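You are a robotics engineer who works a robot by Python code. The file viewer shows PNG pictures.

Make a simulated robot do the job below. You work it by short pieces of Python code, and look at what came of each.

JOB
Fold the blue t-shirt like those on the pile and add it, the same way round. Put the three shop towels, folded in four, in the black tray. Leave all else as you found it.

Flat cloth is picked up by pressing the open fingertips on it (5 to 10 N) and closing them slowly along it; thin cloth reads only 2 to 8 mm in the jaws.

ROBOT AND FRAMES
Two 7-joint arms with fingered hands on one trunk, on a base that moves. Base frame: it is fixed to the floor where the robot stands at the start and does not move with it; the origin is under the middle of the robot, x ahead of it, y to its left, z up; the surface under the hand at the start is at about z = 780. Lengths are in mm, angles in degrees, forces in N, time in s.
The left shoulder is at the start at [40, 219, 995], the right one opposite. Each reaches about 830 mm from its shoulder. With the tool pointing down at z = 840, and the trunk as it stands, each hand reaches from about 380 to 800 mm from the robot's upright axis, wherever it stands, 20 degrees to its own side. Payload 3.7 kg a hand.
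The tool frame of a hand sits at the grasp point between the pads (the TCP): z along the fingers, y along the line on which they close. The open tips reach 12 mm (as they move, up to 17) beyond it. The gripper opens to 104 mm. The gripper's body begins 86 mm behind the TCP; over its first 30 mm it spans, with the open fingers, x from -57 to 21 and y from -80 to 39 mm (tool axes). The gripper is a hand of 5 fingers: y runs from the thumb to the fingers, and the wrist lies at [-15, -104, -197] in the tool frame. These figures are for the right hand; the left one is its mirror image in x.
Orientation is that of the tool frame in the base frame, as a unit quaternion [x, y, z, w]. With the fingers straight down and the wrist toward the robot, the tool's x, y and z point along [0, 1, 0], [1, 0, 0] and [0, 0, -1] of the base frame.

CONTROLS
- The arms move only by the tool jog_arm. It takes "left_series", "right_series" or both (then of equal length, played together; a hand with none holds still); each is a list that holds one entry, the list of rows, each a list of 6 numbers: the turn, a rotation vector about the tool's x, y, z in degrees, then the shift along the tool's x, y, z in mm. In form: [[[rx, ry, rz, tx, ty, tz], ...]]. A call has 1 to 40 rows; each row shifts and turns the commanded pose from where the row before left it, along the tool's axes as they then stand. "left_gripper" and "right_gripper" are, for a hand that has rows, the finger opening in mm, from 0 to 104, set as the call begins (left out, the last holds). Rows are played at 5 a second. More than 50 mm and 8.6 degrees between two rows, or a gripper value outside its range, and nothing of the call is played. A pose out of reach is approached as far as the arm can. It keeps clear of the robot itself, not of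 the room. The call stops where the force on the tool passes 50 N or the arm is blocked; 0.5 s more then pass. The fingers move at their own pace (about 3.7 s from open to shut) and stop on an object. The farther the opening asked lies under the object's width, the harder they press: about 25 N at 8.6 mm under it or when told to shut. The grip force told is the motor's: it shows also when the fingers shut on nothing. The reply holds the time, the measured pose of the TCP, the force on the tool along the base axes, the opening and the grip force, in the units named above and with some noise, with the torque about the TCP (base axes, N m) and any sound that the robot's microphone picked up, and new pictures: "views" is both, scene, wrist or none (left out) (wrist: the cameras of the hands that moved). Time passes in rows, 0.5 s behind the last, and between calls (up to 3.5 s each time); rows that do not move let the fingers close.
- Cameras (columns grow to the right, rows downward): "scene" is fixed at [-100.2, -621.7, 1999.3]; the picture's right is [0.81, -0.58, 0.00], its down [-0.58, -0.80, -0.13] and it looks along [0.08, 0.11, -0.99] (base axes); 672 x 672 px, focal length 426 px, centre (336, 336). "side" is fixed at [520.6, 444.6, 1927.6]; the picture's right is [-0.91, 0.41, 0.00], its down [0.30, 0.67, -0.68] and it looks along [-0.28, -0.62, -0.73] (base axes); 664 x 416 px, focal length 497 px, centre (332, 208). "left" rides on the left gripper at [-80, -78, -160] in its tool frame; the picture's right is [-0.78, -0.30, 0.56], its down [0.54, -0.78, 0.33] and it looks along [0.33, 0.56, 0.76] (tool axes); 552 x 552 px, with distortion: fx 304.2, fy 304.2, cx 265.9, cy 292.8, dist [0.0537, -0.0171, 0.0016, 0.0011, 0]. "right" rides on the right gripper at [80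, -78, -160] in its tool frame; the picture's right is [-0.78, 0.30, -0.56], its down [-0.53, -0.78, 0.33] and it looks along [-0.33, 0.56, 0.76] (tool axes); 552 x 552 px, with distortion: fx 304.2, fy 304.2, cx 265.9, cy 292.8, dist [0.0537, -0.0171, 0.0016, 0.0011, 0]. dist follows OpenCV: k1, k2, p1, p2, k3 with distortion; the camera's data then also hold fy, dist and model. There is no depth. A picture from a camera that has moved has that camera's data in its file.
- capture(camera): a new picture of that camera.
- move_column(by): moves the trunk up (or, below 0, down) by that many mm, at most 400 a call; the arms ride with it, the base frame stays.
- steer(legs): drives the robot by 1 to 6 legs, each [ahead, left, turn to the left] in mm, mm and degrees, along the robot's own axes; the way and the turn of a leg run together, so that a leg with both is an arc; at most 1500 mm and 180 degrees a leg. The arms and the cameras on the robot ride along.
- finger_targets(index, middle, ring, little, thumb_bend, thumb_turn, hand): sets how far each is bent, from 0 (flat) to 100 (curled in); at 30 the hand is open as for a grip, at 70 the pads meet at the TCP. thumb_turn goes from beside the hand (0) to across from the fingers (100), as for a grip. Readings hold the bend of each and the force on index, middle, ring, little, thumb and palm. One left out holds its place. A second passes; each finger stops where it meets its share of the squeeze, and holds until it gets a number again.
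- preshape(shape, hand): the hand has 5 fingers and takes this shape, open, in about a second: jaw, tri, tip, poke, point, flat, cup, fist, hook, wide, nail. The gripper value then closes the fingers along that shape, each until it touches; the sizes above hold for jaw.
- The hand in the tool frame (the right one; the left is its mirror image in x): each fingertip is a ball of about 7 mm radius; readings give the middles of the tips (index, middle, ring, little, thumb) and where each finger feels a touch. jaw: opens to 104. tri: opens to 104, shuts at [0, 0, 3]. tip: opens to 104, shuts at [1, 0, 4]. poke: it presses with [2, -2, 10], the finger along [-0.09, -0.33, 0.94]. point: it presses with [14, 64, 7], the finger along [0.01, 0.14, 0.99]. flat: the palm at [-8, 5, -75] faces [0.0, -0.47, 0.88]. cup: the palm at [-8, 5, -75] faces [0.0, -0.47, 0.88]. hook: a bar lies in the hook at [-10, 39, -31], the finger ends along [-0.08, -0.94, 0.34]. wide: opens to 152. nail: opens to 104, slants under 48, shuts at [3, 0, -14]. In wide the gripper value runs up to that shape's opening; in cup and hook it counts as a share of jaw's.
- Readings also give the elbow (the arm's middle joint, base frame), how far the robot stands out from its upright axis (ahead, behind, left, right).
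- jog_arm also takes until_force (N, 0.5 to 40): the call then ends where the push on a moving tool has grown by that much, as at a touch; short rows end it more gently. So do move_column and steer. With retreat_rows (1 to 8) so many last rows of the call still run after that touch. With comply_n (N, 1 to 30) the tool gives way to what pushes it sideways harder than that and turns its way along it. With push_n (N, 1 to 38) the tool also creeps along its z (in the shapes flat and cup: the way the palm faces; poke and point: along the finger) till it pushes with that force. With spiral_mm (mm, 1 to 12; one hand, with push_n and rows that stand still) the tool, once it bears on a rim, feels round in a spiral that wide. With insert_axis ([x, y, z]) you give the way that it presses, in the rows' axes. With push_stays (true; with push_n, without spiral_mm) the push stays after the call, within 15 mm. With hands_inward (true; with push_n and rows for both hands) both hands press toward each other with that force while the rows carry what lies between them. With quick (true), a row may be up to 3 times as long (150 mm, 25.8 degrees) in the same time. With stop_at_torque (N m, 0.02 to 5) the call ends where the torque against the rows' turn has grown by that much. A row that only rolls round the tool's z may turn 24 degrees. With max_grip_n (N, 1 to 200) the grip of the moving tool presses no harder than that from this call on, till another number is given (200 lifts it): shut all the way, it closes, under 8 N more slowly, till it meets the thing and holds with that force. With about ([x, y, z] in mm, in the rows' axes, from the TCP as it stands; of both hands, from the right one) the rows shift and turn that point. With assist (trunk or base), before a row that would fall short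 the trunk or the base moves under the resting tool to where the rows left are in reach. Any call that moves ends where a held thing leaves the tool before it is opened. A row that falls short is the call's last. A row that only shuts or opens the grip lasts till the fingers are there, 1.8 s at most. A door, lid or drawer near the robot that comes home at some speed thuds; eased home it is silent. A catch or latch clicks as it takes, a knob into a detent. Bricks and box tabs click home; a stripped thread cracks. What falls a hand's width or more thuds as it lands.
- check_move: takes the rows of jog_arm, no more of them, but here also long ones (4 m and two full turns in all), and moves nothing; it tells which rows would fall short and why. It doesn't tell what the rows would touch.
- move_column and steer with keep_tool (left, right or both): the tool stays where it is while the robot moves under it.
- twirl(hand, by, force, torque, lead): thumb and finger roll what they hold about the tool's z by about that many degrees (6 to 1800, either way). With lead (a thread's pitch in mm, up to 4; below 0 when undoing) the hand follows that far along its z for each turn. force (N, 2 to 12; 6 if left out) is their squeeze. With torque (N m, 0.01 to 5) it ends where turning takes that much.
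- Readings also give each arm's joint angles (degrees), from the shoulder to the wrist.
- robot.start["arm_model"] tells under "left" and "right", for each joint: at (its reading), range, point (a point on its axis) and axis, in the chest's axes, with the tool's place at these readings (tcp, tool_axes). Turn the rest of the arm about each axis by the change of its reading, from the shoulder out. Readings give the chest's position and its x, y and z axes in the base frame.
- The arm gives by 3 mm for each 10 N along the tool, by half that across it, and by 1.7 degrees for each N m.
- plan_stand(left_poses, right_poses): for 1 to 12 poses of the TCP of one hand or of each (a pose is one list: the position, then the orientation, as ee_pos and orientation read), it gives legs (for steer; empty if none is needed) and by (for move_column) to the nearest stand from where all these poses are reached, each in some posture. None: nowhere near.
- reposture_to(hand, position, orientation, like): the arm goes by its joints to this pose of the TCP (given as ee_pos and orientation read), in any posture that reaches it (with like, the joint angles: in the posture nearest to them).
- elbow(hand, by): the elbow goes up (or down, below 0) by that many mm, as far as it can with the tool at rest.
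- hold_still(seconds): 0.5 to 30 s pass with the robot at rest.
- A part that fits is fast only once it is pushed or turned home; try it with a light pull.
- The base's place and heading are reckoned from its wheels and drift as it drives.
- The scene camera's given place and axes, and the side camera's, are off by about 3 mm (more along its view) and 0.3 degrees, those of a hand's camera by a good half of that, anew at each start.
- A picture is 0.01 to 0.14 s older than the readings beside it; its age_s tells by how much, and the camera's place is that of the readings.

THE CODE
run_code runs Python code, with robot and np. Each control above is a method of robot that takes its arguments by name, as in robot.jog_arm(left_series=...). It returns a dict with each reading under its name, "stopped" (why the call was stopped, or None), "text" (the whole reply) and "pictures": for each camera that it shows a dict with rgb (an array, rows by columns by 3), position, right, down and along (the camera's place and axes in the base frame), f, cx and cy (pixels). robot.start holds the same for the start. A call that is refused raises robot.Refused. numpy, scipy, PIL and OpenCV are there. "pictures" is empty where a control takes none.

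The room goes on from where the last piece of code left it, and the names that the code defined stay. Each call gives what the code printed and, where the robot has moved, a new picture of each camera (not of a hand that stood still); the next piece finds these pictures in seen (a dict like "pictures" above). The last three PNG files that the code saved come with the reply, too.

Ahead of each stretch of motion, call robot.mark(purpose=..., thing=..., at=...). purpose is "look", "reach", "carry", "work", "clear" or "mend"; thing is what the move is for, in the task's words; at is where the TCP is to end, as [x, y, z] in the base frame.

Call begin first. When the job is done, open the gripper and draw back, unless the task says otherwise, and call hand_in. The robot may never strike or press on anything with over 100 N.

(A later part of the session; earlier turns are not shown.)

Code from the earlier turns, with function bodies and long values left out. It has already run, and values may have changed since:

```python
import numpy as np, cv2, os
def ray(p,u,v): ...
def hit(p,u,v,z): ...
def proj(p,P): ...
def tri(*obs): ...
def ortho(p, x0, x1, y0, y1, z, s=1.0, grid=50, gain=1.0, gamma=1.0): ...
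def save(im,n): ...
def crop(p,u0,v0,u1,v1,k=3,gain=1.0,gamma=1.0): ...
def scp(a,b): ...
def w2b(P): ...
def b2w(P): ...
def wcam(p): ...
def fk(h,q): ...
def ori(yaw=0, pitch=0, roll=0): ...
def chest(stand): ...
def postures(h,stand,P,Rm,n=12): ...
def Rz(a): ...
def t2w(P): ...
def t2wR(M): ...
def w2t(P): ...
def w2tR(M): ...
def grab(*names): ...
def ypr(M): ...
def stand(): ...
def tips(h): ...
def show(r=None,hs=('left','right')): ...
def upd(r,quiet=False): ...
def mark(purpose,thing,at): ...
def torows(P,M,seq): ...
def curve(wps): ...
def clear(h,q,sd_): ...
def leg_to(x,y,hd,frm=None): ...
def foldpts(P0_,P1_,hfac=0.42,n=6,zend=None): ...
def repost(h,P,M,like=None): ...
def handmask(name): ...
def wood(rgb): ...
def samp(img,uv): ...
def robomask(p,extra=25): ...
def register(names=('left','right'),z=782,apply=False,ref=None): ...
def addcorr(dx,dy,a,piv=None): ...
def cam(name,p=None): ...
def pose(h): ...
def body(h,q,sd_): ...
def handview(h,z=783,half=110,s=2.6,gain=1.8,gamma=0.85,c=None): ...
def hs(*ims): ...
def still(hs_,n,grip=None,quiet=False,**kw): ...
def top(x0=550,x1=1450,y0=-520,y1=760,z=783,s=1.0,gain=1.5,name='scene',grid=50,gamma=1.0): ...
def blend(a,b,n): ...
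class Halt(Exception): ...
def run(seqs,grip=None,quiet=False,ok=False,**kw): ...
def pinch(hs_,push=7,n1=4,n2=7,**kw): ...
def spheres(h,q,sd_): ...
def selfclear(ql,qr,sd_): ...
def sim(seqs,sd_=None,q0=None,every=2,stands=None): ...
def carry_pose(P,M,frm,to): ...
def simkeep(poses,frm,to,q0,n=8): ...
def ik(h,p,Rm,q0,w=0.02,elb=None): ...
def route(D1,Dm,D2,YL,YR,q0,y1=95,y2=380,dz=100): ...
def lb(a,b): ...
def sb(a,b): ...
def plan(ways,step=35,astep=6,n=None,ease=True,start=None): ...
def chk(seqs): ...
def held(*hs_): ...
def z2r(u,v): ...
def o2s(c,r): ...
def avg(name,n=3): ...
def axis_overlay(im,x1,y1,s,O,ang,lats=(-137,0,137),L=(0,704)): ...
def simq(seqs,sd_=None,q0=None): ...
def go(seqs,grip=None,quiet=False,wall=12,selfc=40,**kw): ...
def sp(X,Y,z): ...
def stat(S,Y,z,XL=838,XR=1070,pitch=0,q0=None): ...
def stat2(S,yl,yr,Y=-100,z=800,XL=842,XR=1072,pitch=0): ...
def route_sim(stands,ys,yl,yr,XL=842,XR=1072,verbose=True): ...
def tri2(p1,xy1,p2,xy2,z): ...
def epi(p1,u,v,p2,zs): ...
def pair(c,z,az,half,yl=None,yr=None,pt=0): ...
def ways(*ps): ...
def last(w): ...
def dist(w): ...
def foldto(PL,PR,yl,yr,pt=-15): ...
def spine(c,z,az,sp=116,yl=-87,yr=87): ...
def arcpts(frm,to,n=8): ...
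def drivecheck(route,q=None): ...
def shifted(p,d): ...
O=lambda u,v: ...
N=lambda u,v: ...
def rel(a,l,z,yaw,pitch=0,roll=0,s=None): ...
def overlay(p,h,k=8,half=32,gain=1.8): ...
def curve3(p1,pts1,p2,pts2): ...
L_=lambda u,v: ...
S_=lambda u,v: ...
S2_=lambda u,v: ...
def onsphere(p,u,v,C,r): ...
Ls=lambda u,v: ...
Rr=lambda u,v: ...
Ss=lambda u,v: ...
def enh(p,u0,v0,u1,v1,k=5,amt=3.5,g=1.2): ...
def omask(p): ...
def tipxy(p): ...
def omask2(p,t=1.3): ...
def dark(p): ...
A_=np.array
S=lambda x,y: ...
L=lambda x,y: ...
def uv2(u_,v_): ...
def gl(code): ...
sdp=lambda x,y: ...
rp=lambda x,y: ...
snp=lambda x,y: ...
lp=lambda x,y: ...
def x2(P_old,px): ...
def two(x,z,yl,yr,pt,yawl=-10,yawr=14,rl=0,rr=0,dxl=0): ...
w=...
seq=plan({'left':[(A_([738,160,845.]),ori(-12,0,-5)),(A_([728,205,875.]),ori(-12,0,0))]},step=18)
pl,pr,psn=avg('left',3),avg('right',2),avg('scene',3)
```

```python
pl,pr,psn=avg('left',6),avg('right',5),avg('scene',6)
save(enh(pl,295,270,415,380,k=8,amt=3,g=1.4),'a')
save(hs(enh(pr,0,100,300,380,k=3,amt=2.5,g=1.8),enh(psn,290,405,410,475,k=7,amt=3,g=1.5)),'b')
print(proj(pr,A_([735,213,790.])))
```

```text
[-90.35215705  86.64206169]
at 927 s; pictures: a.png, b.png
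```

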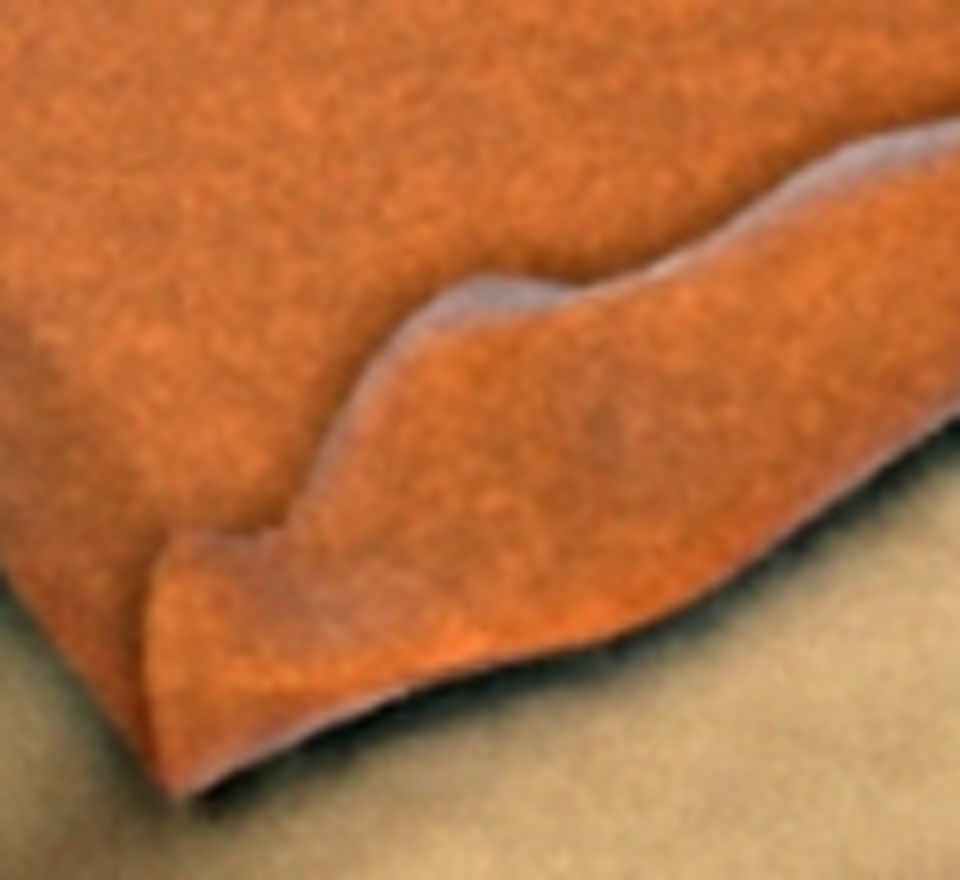

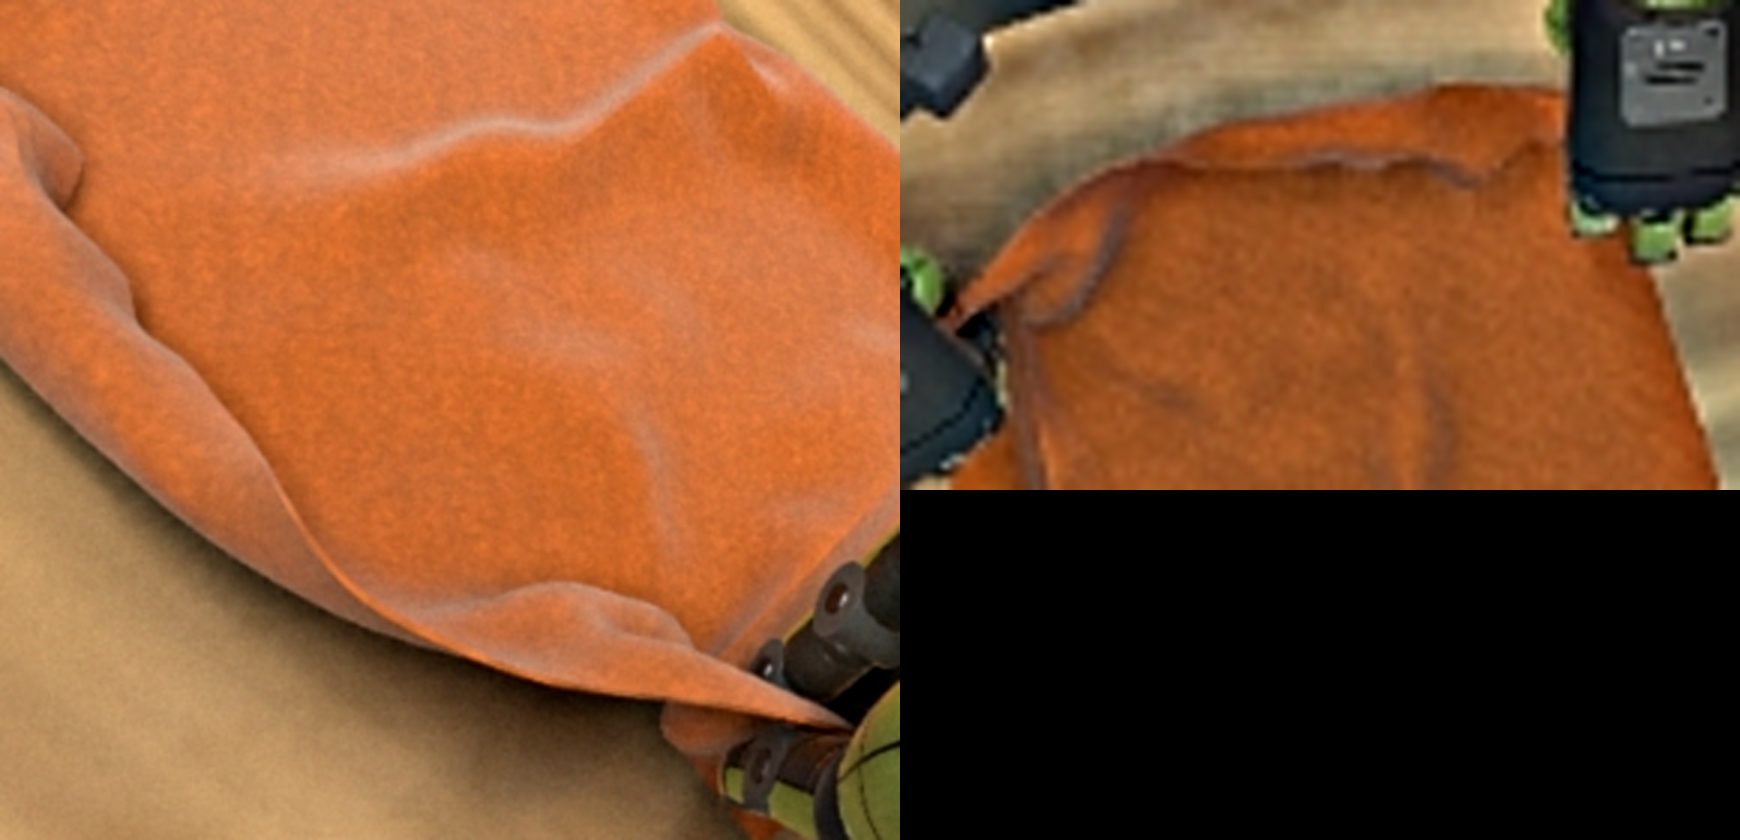

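```python
mark('mend','orange shop towel',[650,176,803])
Y0=176
seq=plan({'left':[(A_([730,Y0+6,835.]),ori(-6,0,0)),(A_([728,Y0,797.]),ori(-4,0,0))]},step=14); r=go(seq,grip={'left':70})
print(np.round(tips('left')))
seq=plan({'left':[(A_([712,Y0,797.]),ori(-4,0,0)),(A_([698,Y0,803.]),ori(-4,0,0)),(A_([683,Y0,810.]),ori(-4,0,0))]},step=7); r=go(seq)
print(np.round(tips('left')))
pl=avg('left',3)
save(enh(pl,200,220,460,460,k=4,amt=2.5,g=1.4),'a')
```

```text
sim left 8 rows (71, 'palm-table', 7) ikerr 0.0 q [60, 33, -95, 108, 22, -66, 77] elb [ 510.  456. 1061.]
   self (63, 'Lcam-Rcam', 6)
t 928.8 stand [ 304.6   36.2   10.5 1203.1] out [520.0, 310.0, 440.0, 540.0] 
left [728.9 175.9 797.4] ypr [-4.  -0.2  0.2] F [ 0.2 -0.3  0.2] w 69.6 g 0.1 ff [0.0, 0.1, 0.0, 0.0, 0.1, 0.0] elb [ 508.  456. 1063.] q [60, 33, -95, 109, 22, -66, 77]
right [742.8 -47.3 813.3] ypr [15.   0.4  8.2] F [-0.5 -0.5 -0.1] w 0.0 g 24.9 ff [0.1, 0.0, 0.1, 0.0, 0.1, 0.1] elb [ 565. -390. 1061.] q [43, 54, -76, 121, 21, -60, 75]
[[771. 167. 794.]
 [772. 184. 793.]
 [773. 200. 797.]
 [776. 215. 810.]
 [686. 179. 795.]]
sim left 10 rows (71, 'palm-table', 0) ikerr 0.0 q [58, 36, -96, 119, 19, -73, 80] elb [ 494.  471. 1060.]
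   self (63, 'Lcam-Rcam', 0)
t 931.1 stand [ 304.6   36.2   10.5 1202.8] out [470.0, 320.0, 460.0, 540.0] 
left [682.7 175.6 809.3] ypr [-4.  -0.   0.2] F [ 0.1 -0.1  0.3] w 69.6 g 0.0 ff [0.0, 0.0, 0.0, 0.0, 0.0, 0.0] elb [ 493.  470. 1062.] q [58, 37, -96, 119, 18, -73, 80]
right [742.8 -47.3 813.3] ypr [15.   0.4  8.2] F [-0.6 -0.5 -0.2] w 0.0 g 24.6 ff [0.0, 0.0, 0.0, 0.0, 0.0, 0.0] elb [ 565. -390. 1060.] q [43, 54, -76, 121, 21, -60, 75]
[[725. 167. 806.]
 [726. 184. 805.]
 [726. 200. 809.]
 [730. 214. 822.]
 [640. 179. 806.]]
at 931 s; pictures: scene, left, side, a.png
```

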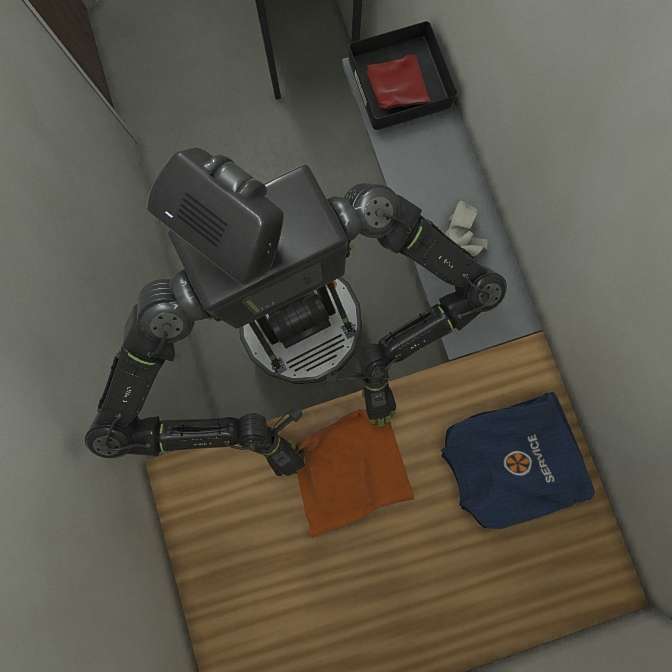

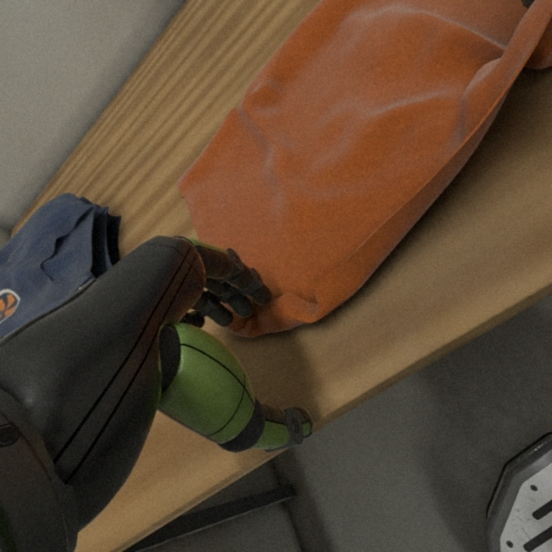

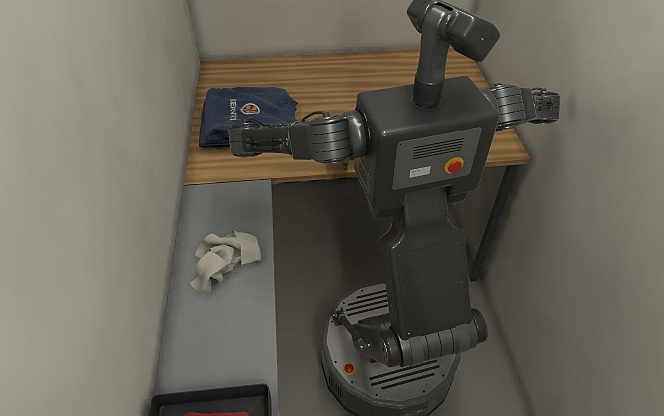

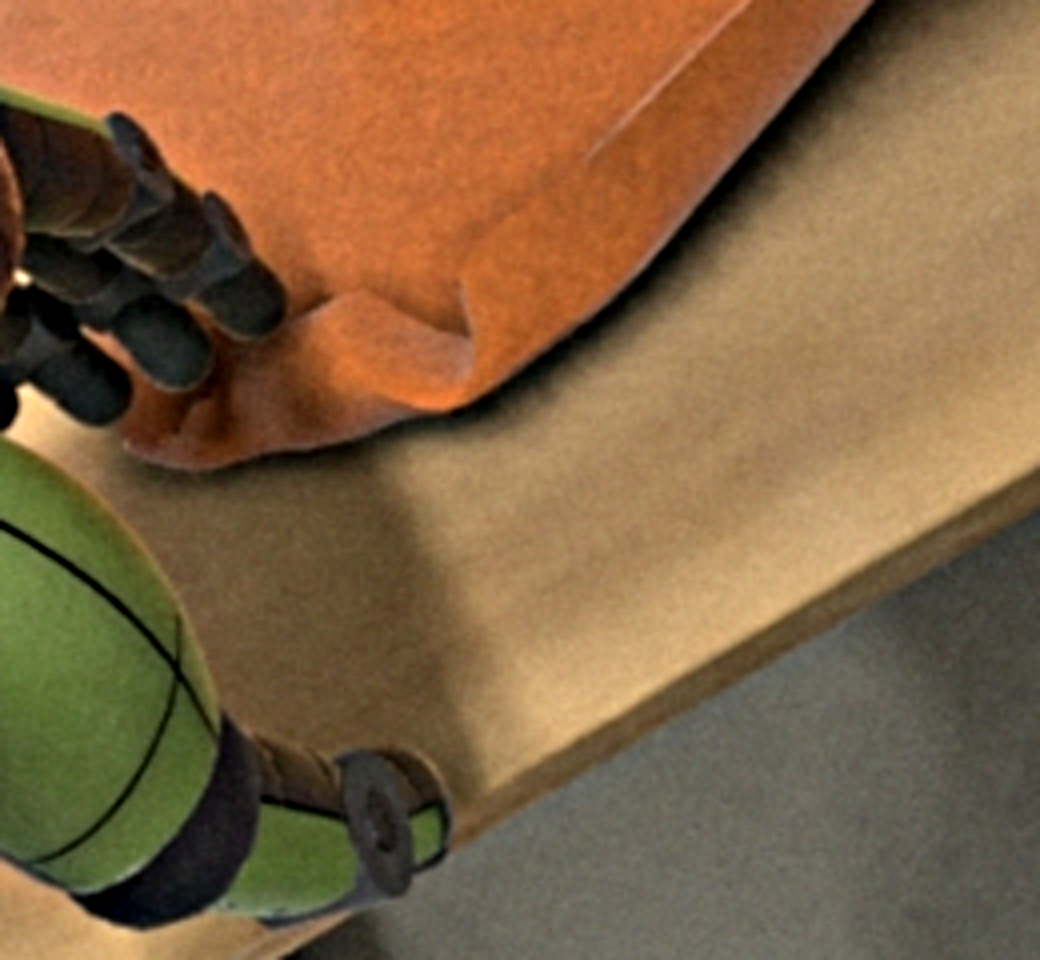

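```python
seq=plan({'left':[(A_([668,Y0,805.]),ori(-4,0,0)),(A_([650,Y0+2,804.]),ori(-4,0,0)),(A_([634,Y0+4,803.]),ori(-4,0,0))]},step=7); r=go(seq)
print(np.round(tips('left')))
pl=avg('left',3); psn=avg('scene',3)
save(hs(enh(pl,170,200,430,440,k=4,amt=2.5,g=1.4),ortho(psn,620,860,60,260,786,s=4,gain=1.6,grid=20)),'a')
```

```text
sim left 10 rows (78, 'palm-table', 4) ikerr 0.0 q [54, 40, -99, 126, 12, -76, 84] elb [ 473.  482. 1051.]
   self (73, 'Lcam-Rcam', 0)
t 933.3 stand [ 304.6   36.2   10.5 1202.5] out [460.0, 320.0, 480.0, 540.0] 
left [634.3 180.1 802.8] ypr [-3.9  0.5  0.1] F [ 0.3 -0.   0. ] w 69.6 g 0.1 ff [0.0, 0.1, 0.0, 0.0, 0.1, 0.1] elb [ 471.  482. 1052.] q [54, 40, -99, 127, 11, -76, 85]
right [742.7 -47.3 813.4] ypr [15.   0.4  8.2] F [-0.6 -0.4 -0.2] w 0.0 g 25.0 ff [0.1, 0.1, 0.1, 0.0, 0.1, 0.0] elb [ 566. -389. 1060.] q [43, 54, -76, 121, 21, -60, 75]
[[676. 171. 800.]
 [677. 189. 799.]
 [678. 205. 803.]
 [681. 219. 816.]
 [592. 184. 799.]]
at 933 s; pictures: scene, left, side, a.png
```

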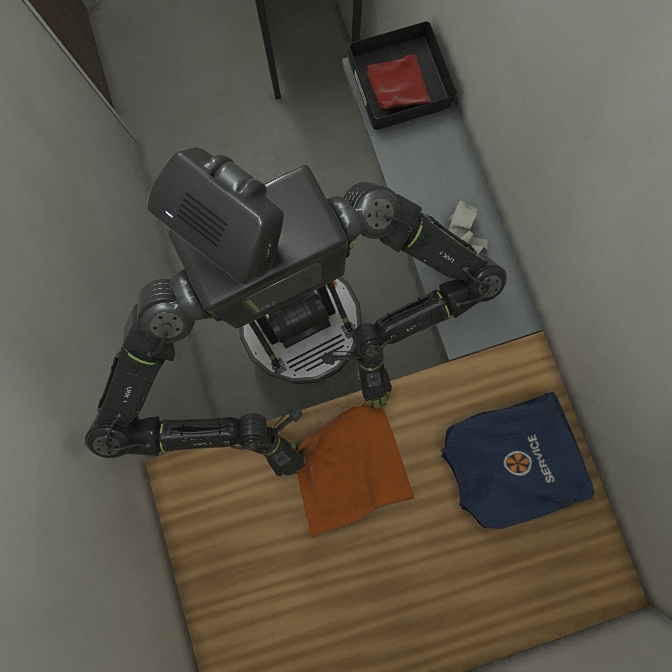

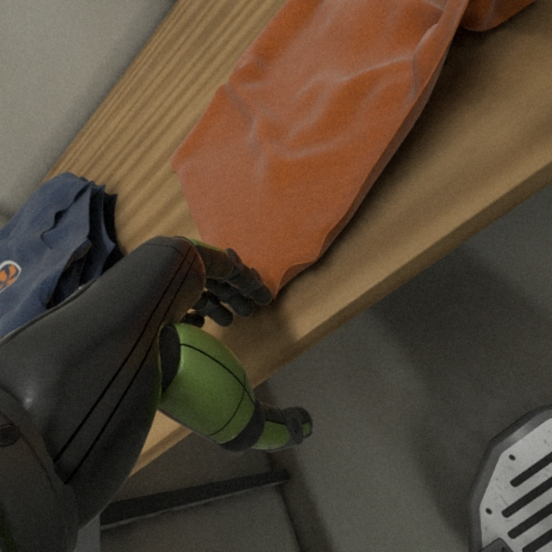

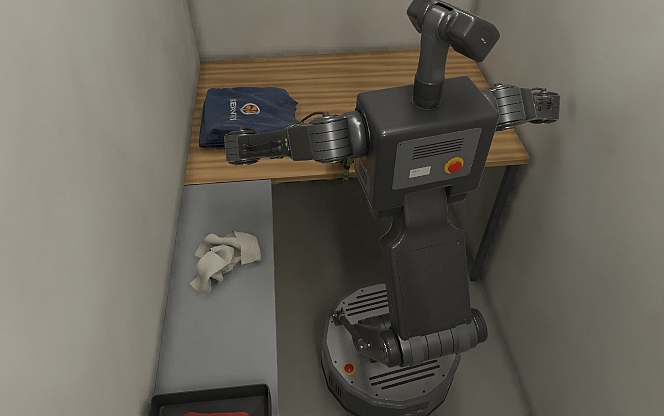

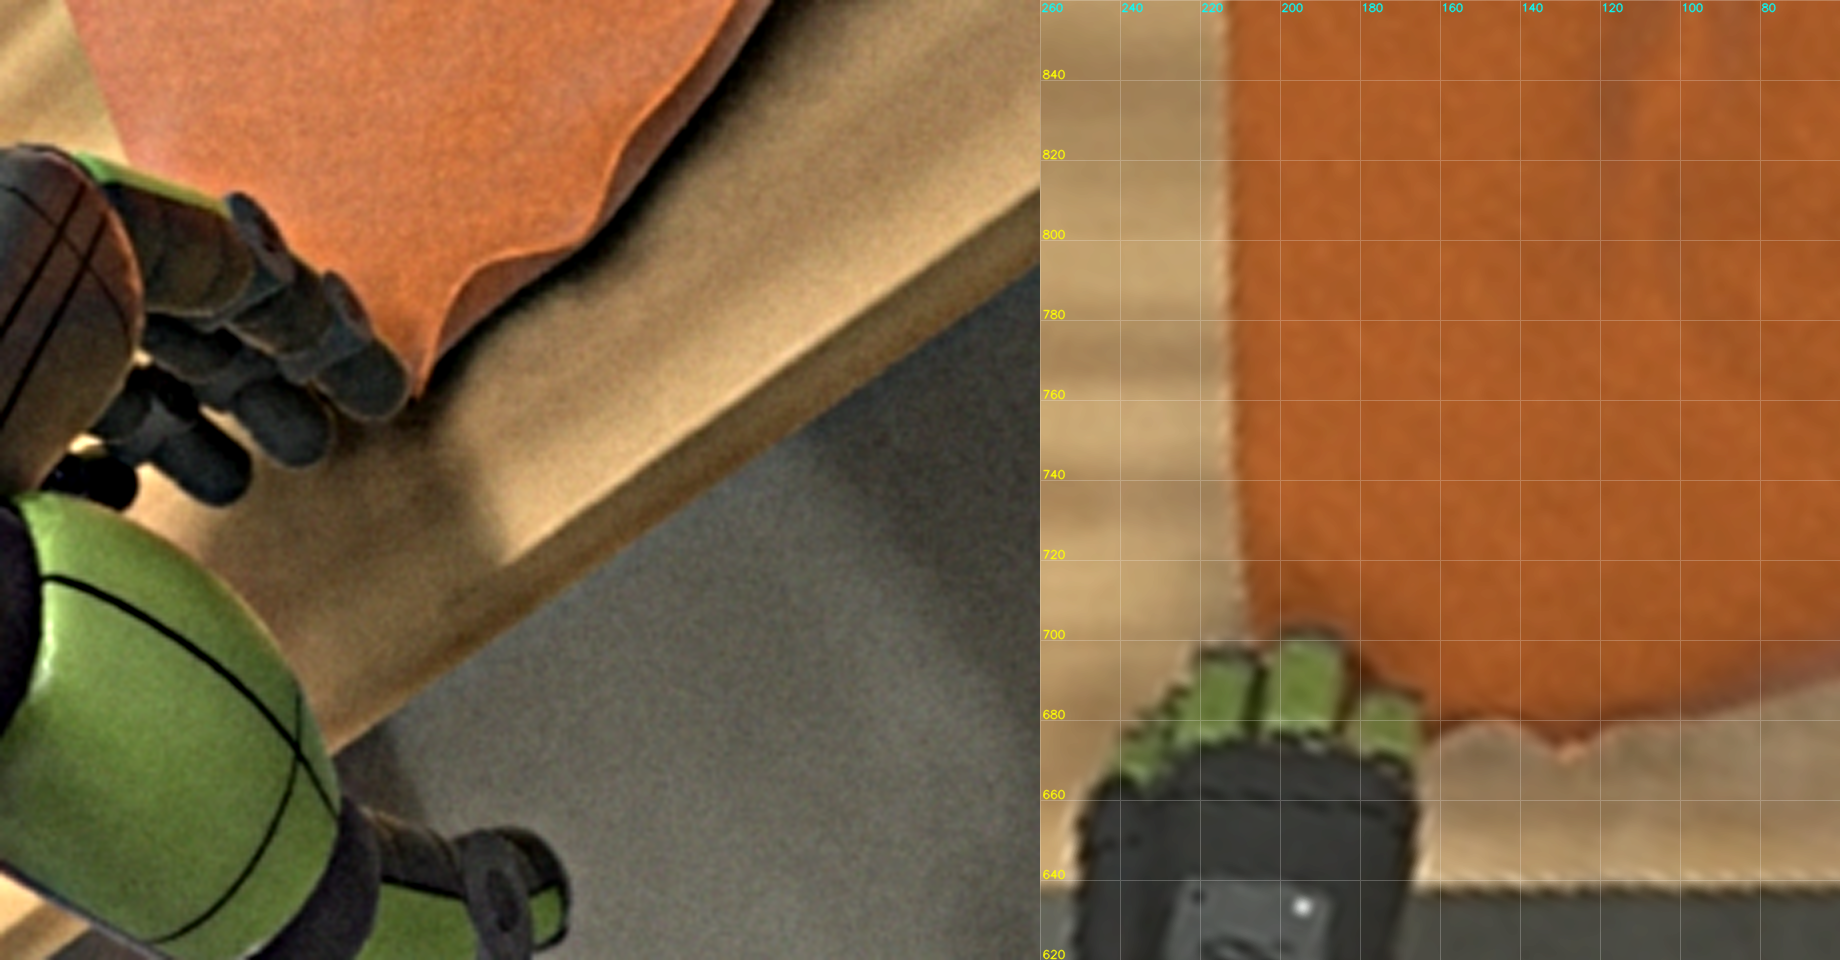

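```python
seq=plan({'left':[(A_([632,180,835.]),ori(-4,0,0)),(A_([680,188,858.]),ori(-8,0,0))]},step=14); r=go(seq,grip={'left':40})
pl=avg('left',4); psn=avg('scene',3)
save(hs(enh(pl,220,260,440,460,k=4,amt=2.5,g=1.4),handview('left',z=785,half=80,s=5)),'a')
```

```text
sim left 9 rows (84, 'palm-table', 0) ikerr 0.0 q [64, 41, -94, 125, 26, -73, 75] elb [ 491.  492. 1091.]
   self (91, 'Lwr-chest', 2)
t 935.6 stand [ 304.6   36.2   10.5 1202.2] out [470.0, 320.0, 480.0, 540.0] 
left [680.1 188.6 858. ] ypr [-8.  -0.2 -0.3] F [ 0.1 -0.2  0. ] w 38.9 g 0.1 ff [0.0, 0.0, 0.0, 0.0, 0.0, 0.0] elb [ 488.  492. 1093.] q [64, 42, -94, 126, 27, -72, 75]
right [742.8 -47.1 813.4] ypr [15.   0.4  8.2] F [-0.7 -0.4 -0.2] w 0.0 g 25.2 ff [0.0, 0.0, 0.0, 0.0, 0.0, 0.0] elb [ 566. -389. 1060.] q [43, 54, -76, 121, 21, -60, 75]
at 936 s; pictures: scene, left, side, a.png
```

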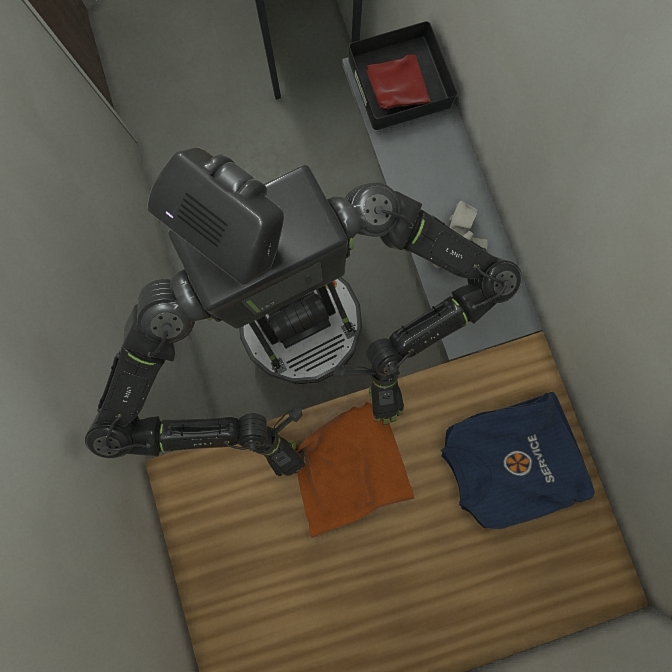

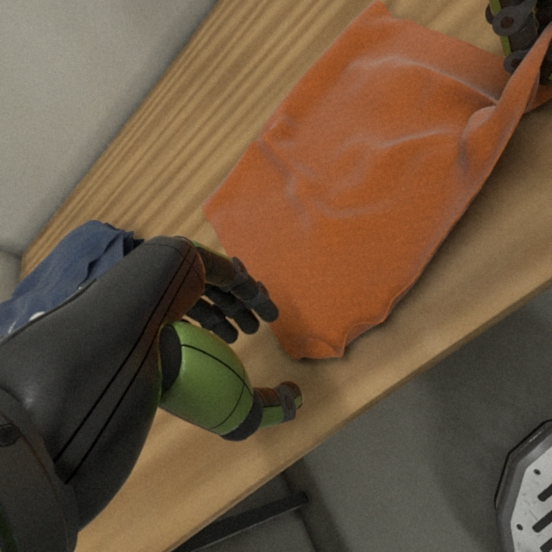

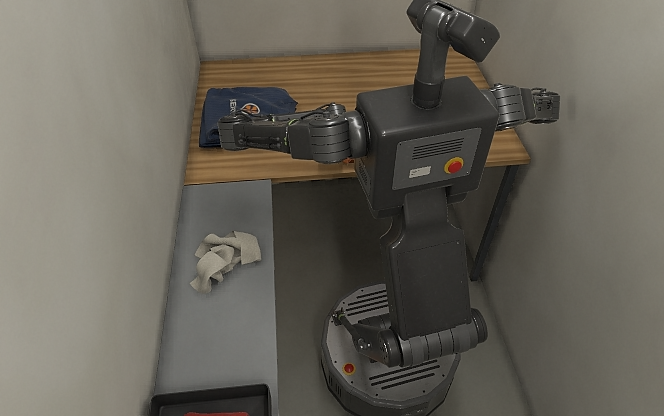

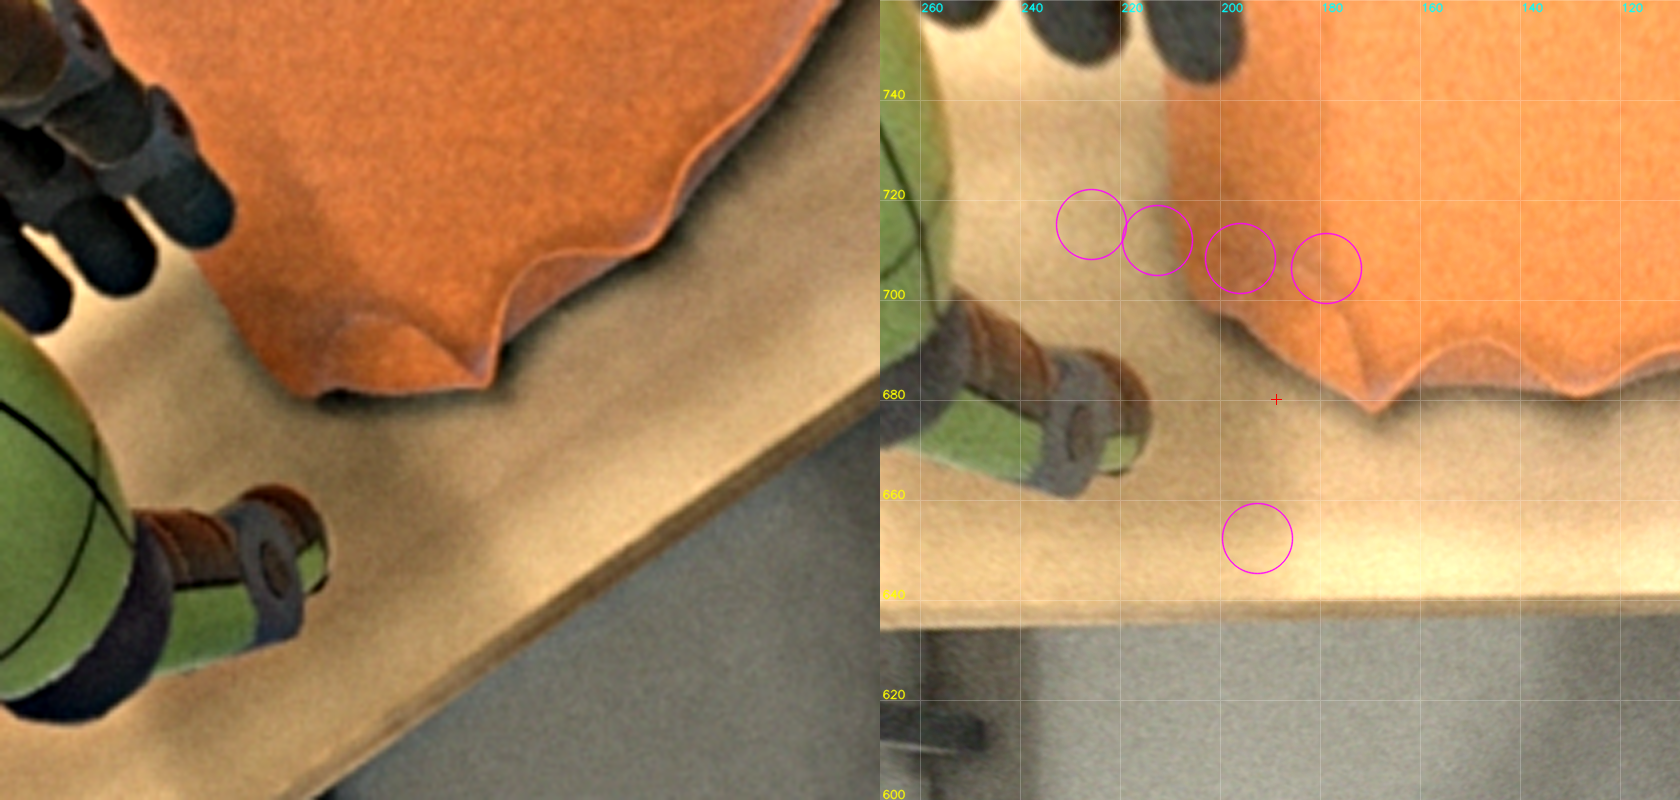

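```python
M=ori(-12,14,0)
th=np.array(tips('left'))[4]; P0,M0=pose('left'); tl=M0.T@(th-P0); print(np.round(tl,1))
tgt=A_([697,183,796.])-M@tl
seq=plan({'left':[(tgt+[0,0,22],M),(tgt,M)]},step=12); r=go(seq)
print(np.round(tips('left')))
pl=cam('left') if False else avg('left',2)
save(hs(enh(pl,220,280,440,480,k=4,amt=2.5,g=1.4),handview('left',z=790,half=80,s=5)),'a')
```

```text
[  0.  -28.1   3.5]
sim left 9 rows (75, 'palm-table', 8) ikerr 0.0 q [54, 40, -96, 115, 0, -58, 80] elb [ 473.  482. 1049.]
   self (88, 'Lcam-Rcam', 2)
t 937.9 stand [ 304.6   36.2   10.5 1202.7] out [500.0, 320.0, 470.0, 540.0] 
left [722.2 177.4 805.3] ypr [-11.9  14.    0.1] F [0.2 0.4 0.5] w 38.9 g 0.0 ff [0.0, 0.0, 0.0, 0.1, 0.0, 0.0] elb [ 471.  481. 1050.] q [54, 40, -96, 115, 0, -58, 80]
right [742.8 -47.1 813.4] ypr [15.   0.4  8.2] F [-0.6 -0.3 -0.1] w 0.0 g 25.2 ff [0.1, 0.1, 0.0, 0.1, 0.1, 0.0] elb [ 566. -389. 1060.] q [43, 54, -76, 121, 21, -60, 75]
[[748. 166. 808.]
 [751. 183. 808.]
 [755. 199. 811.]
 [756. 213. 824.]
 [696. 183. 795.]]
at 938 s; pictures: scene, left, side, a.png
```

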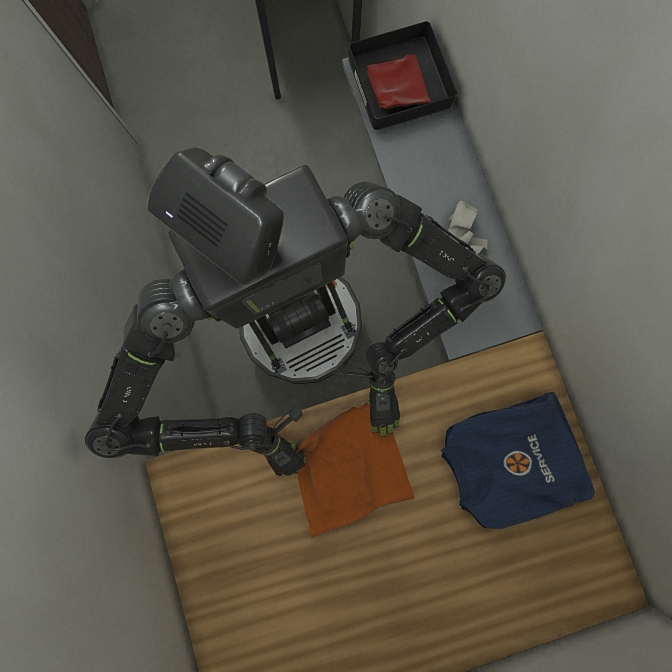

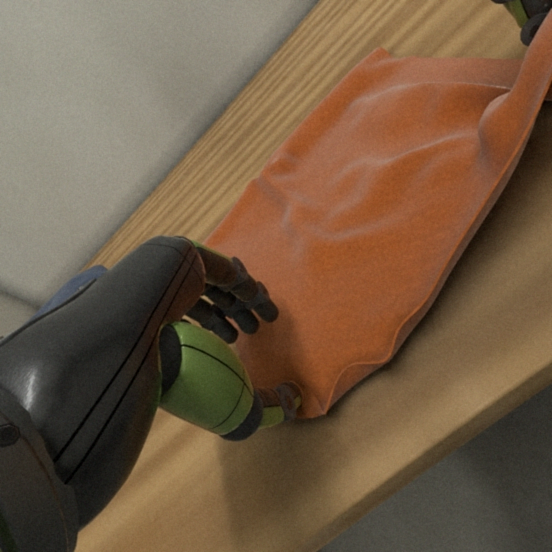

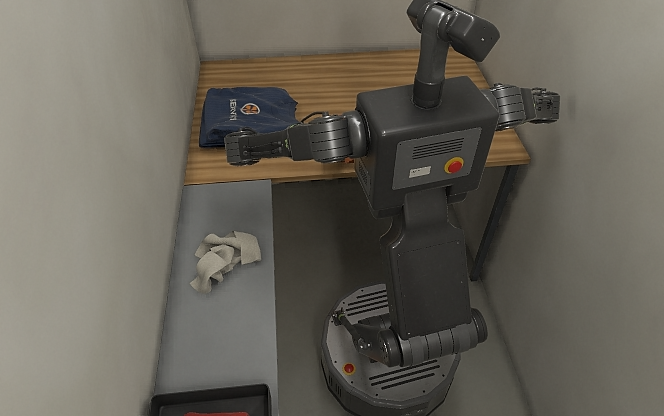

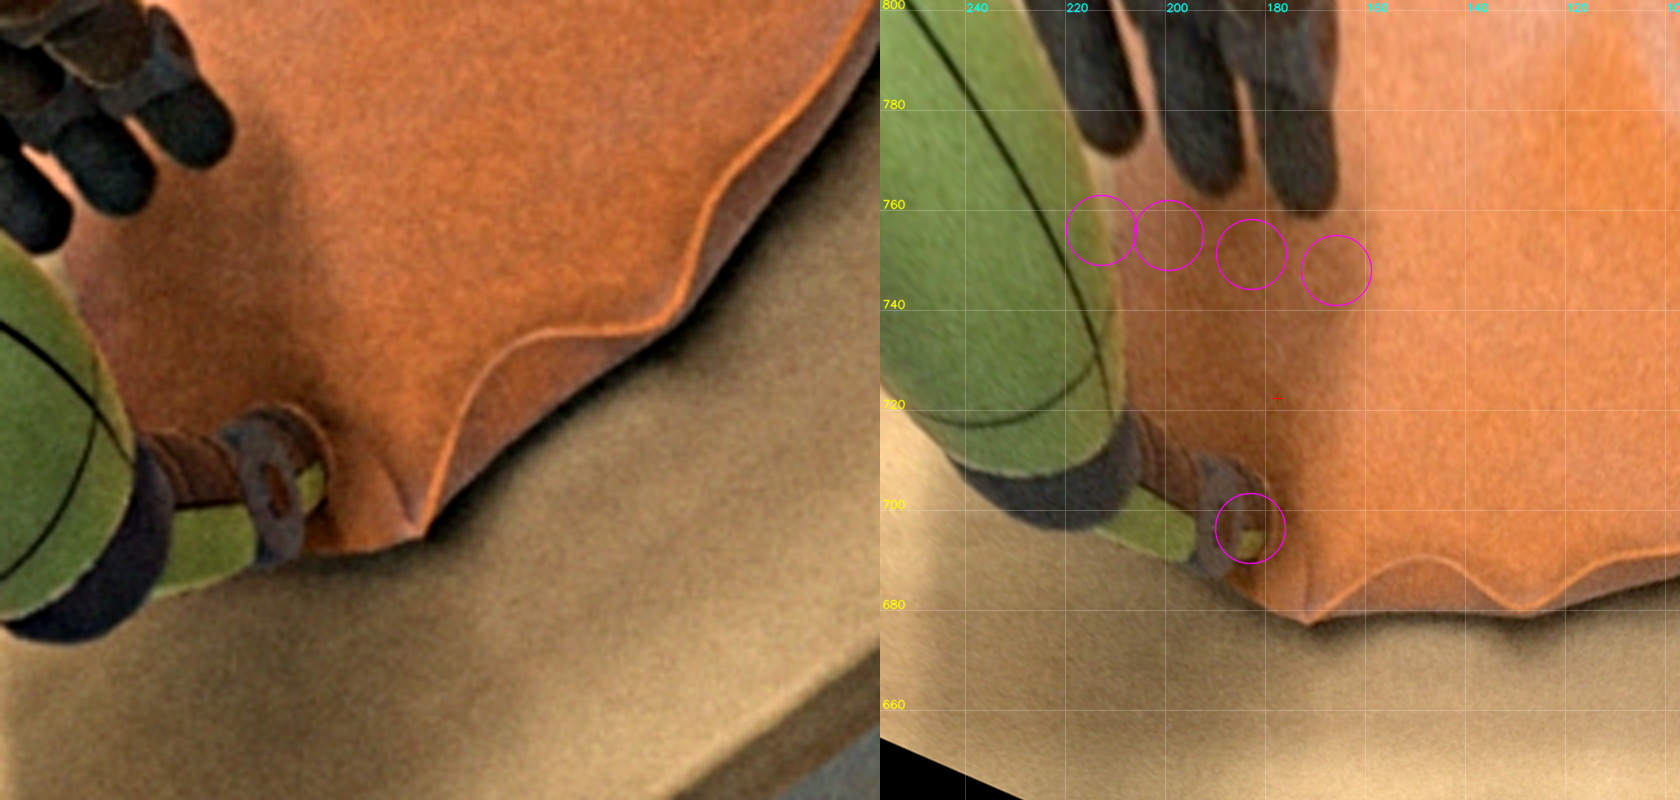

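```python
P0,M0=pose('left')
s=[(P0,M0)]*3+[(P0+A_([-30,50,0.])*t,M0) for t in np.linspace(0.1,1,10)]
r=run({'left':s},push_n=2)
P1,_=pose('left')
seq=plan({'left':[(P1+[-3,3,22],M0),(A_([688,205,850.]),ori(-10,0,0))]},step=14); r=go(seq)
pl=avg('left',3)
save(hs(enh(pl,220,260,440,460,k=4,amt=2.5,g=1.4),handview('left',z=785,half=80,s=5)),'a')
```

```text
> left_touch: [-, -, -, -, [-4.0, -29.7, 11.8]]
t 940.9 stand [ 304.6   36.2   10.5 1202.7] out [480.0, 320.0, 520.0, 540.0] 
left [694.4 226.9 799.3] ypr [-12.  14.   0.] F [ 0.7 -1.   5.2] w 39.6 g 0.1 ff [0.0, 0.1, 0.1, 0.1, 5.0, 0.1] elb [ 426.  516. 1063.] q [51, 50, -95, 119, -4, -52, 81]
right [742.6 -47.3 813.4] ypr [15.   0.4  8.2] F [-0.4 -0.6 -0.2] w 0.0 g 24.9 ff [0.1, 0.0, 0.0, 0.1, 0.0, 0.0] elb [ 566. -389. 1060.] q [43, 54, -76, 121, 21, -60, 75]
sim left 6 rows (74, 'palm-table', 0) ikerr 0.0 q [64, 44, -94, 123, 27, -67, 71] elb [ 479.  503. 1095.]
   self (110, 'Lcam-Rcam', 5)
t 942.6 stand [ 304.6   36.2   10.5 1202.8] out [480.0, 310.0, 490.0, 540.0] 
left [687.5 205.3 848.1] ypr [-10.   -0.1  -0.1] F [0. 0. 0.] w 40.3 g 0.0 ff [0.0, 0.0, 0.1, 0.0, 0.0, 0.1] elb [ 477.  504. 1098.] q [64, 45, -95, 123, 27, -66, 71]
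right [742.6 -47.1 813.1] ypr [15.   0.4  8.2] F [-0.6  0.2 -0.2] w 0.0 g 24.9 ff [0.1, 0.0, 0.1, 0.0, 0.0, 0.0] elb [ 565. -390. 1060.] q [43, 54, -76, 121, 21, -60, 75]
at 943 s; pictures: scene, left, side, a.png
```

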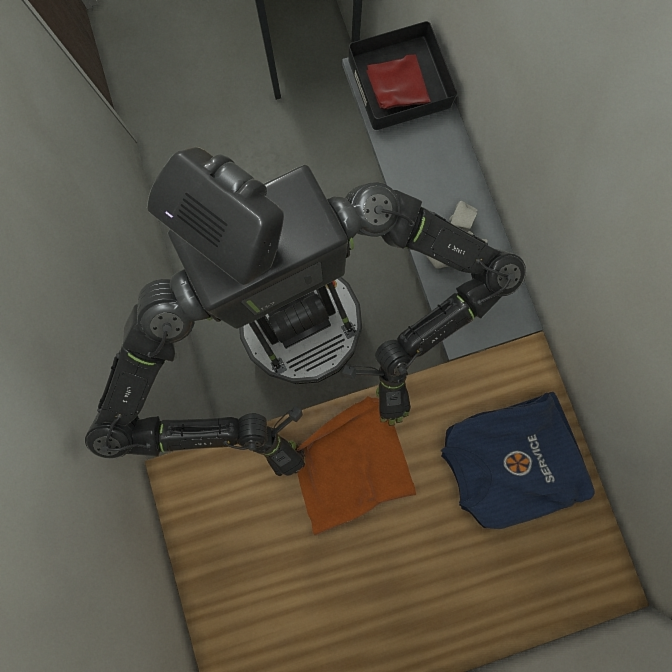

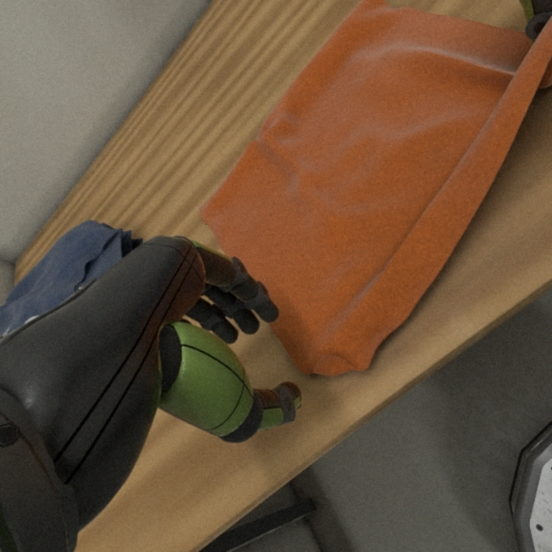

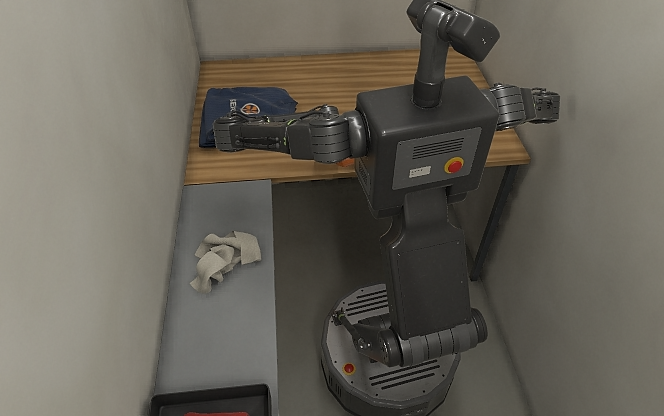

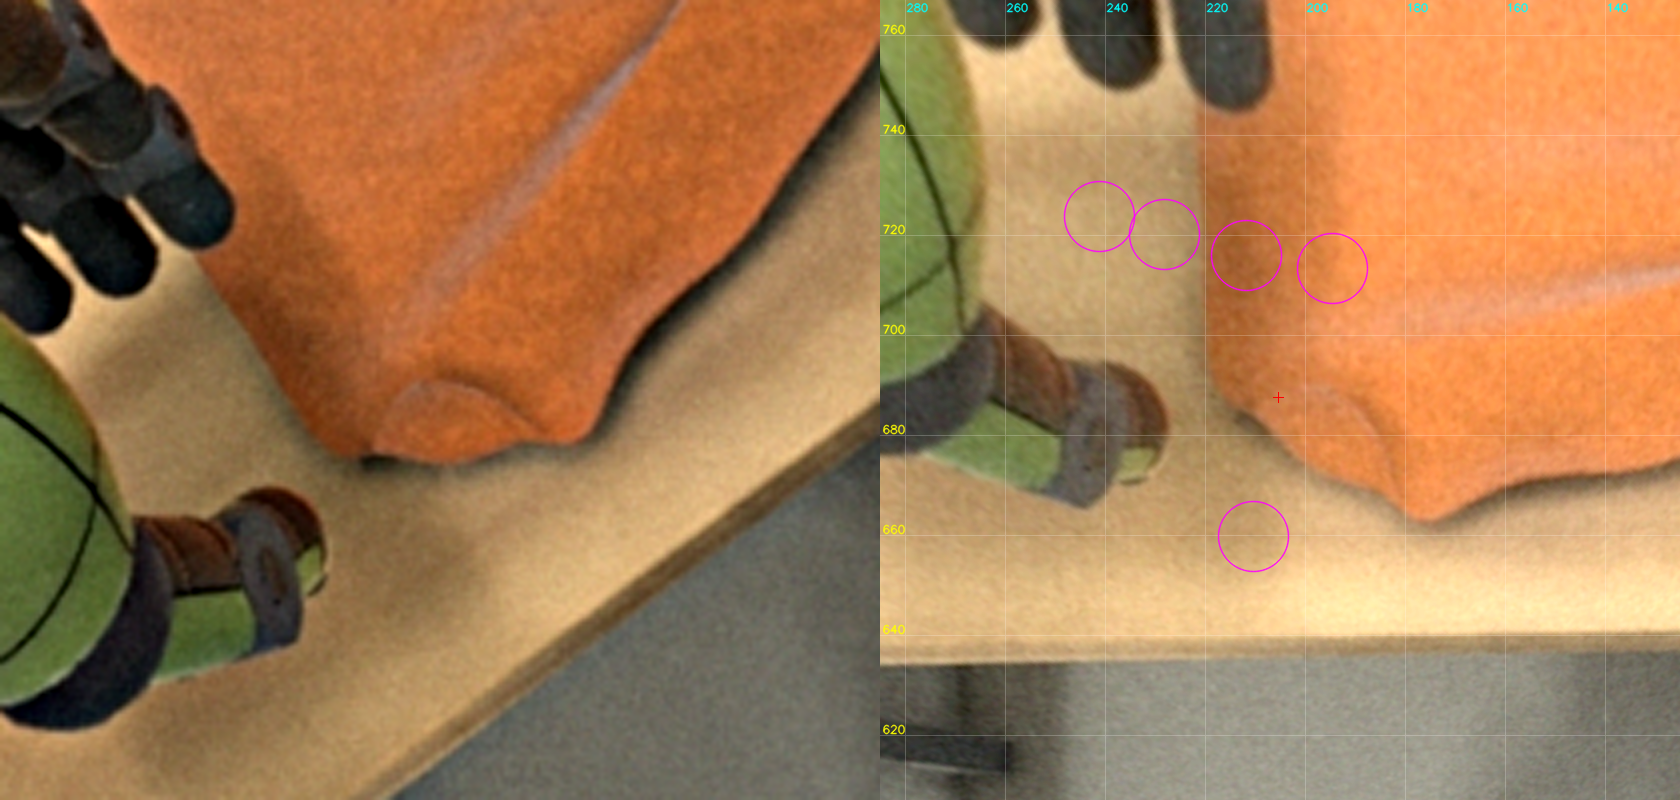

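```python
mark('reach','orange shop towel',[695,193,792])
seq=plan({'left':[(A_([695,194,820.]),ori(-10,0,0)),(A_([695,193,797.]),ori(-10,0,0))]},step=14); r=go(seq,grip={'left':48},quiet=True)
pinch(['left'],7,n1=3,n2=9)
mark('work','orange shop towel',[1000,200,1140])
P0=pose('left')[0]
seq=plan({'left':[(A_([P0[0]+8,P0[1],835.]),ori(-10,0,-2))],'right':[(A_([745,-47,835.]),ori(15,0,8))]},step=10); r=go(seq)
held('left','right')
pl=avg('left',3)
save(enh(pl,200,240,460,480,k=4,amt=2.5,g=1.4),'a')
```

```text
t 949.5 stand [ 304.6   36.2   10.5 1202.9] out [460.0, 320.0, 470.0, 540.0] 
left [695.6 192.5 794.2] ypr [-10.    0.2   0.2] F [-0.1  0.6  6.4] w 0.0 g 24.7 ff [0.0, 0.0, 0.0, 0.1, 0.1, 0.0] elb [ 481.  483. 1065.] q [58, 40, -96, 115, 19, -62, 72]
right [742.7 -47.3 813.3] ypr [15.   0.4  8.2] F [-0.6  0.2 -0.2] w 0.0 g 25.0 ff [0.0, 0.0, 0.0, 0.0, 0.0, 0.0] elb [ 566. -389. 1061.] q [43, 54, -76, 121, 21, -60, 75]
sim left 6 rows (72, 'palm-table', 0) ikerr 0.0 q [62, 41, -93, 118, 27, -63, 70] elb [ 486.  492. 1085.]
sim right 6 rows (24, 'elb-Rwall', 4) ikerr 0.0 q [46, 56, -76, 123, 25, -62, 74] elb [ 570. -391. 1072.]
   self (98, 'Lcam-Rcam', 0)
t 951.2 stand [ 304.6   36.2   10.5 1202.8] out [470.0, 310.0, 480.0, 540.0] 
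left [702.8 193.4 831.1] ypr [-10.   -0.3  -1.8] F [ 0.2 -0.   0. ] w 0.0 g 24.8 ff [0.0, 0.1, 0.0, 0.0, 0.0, 0.0] elb [ 483.  492. 1083.] q [62, 42, -93, 118, 27, -63, 70]
right [744.7 -47.2 835.4] ypr [15.2 -0.2  7.9] F [-0.7 -0.1 -0.5] w 0.0 g 25.1 ff [0.0, 0.0, 0.1, 0.1, 0.1, 0.0] elb [ 569. -391. 1070.] q [46, 55, -75, 123, 25, -63, 73]
at 952 s; pictures: scene, right, left, side, a.png
```

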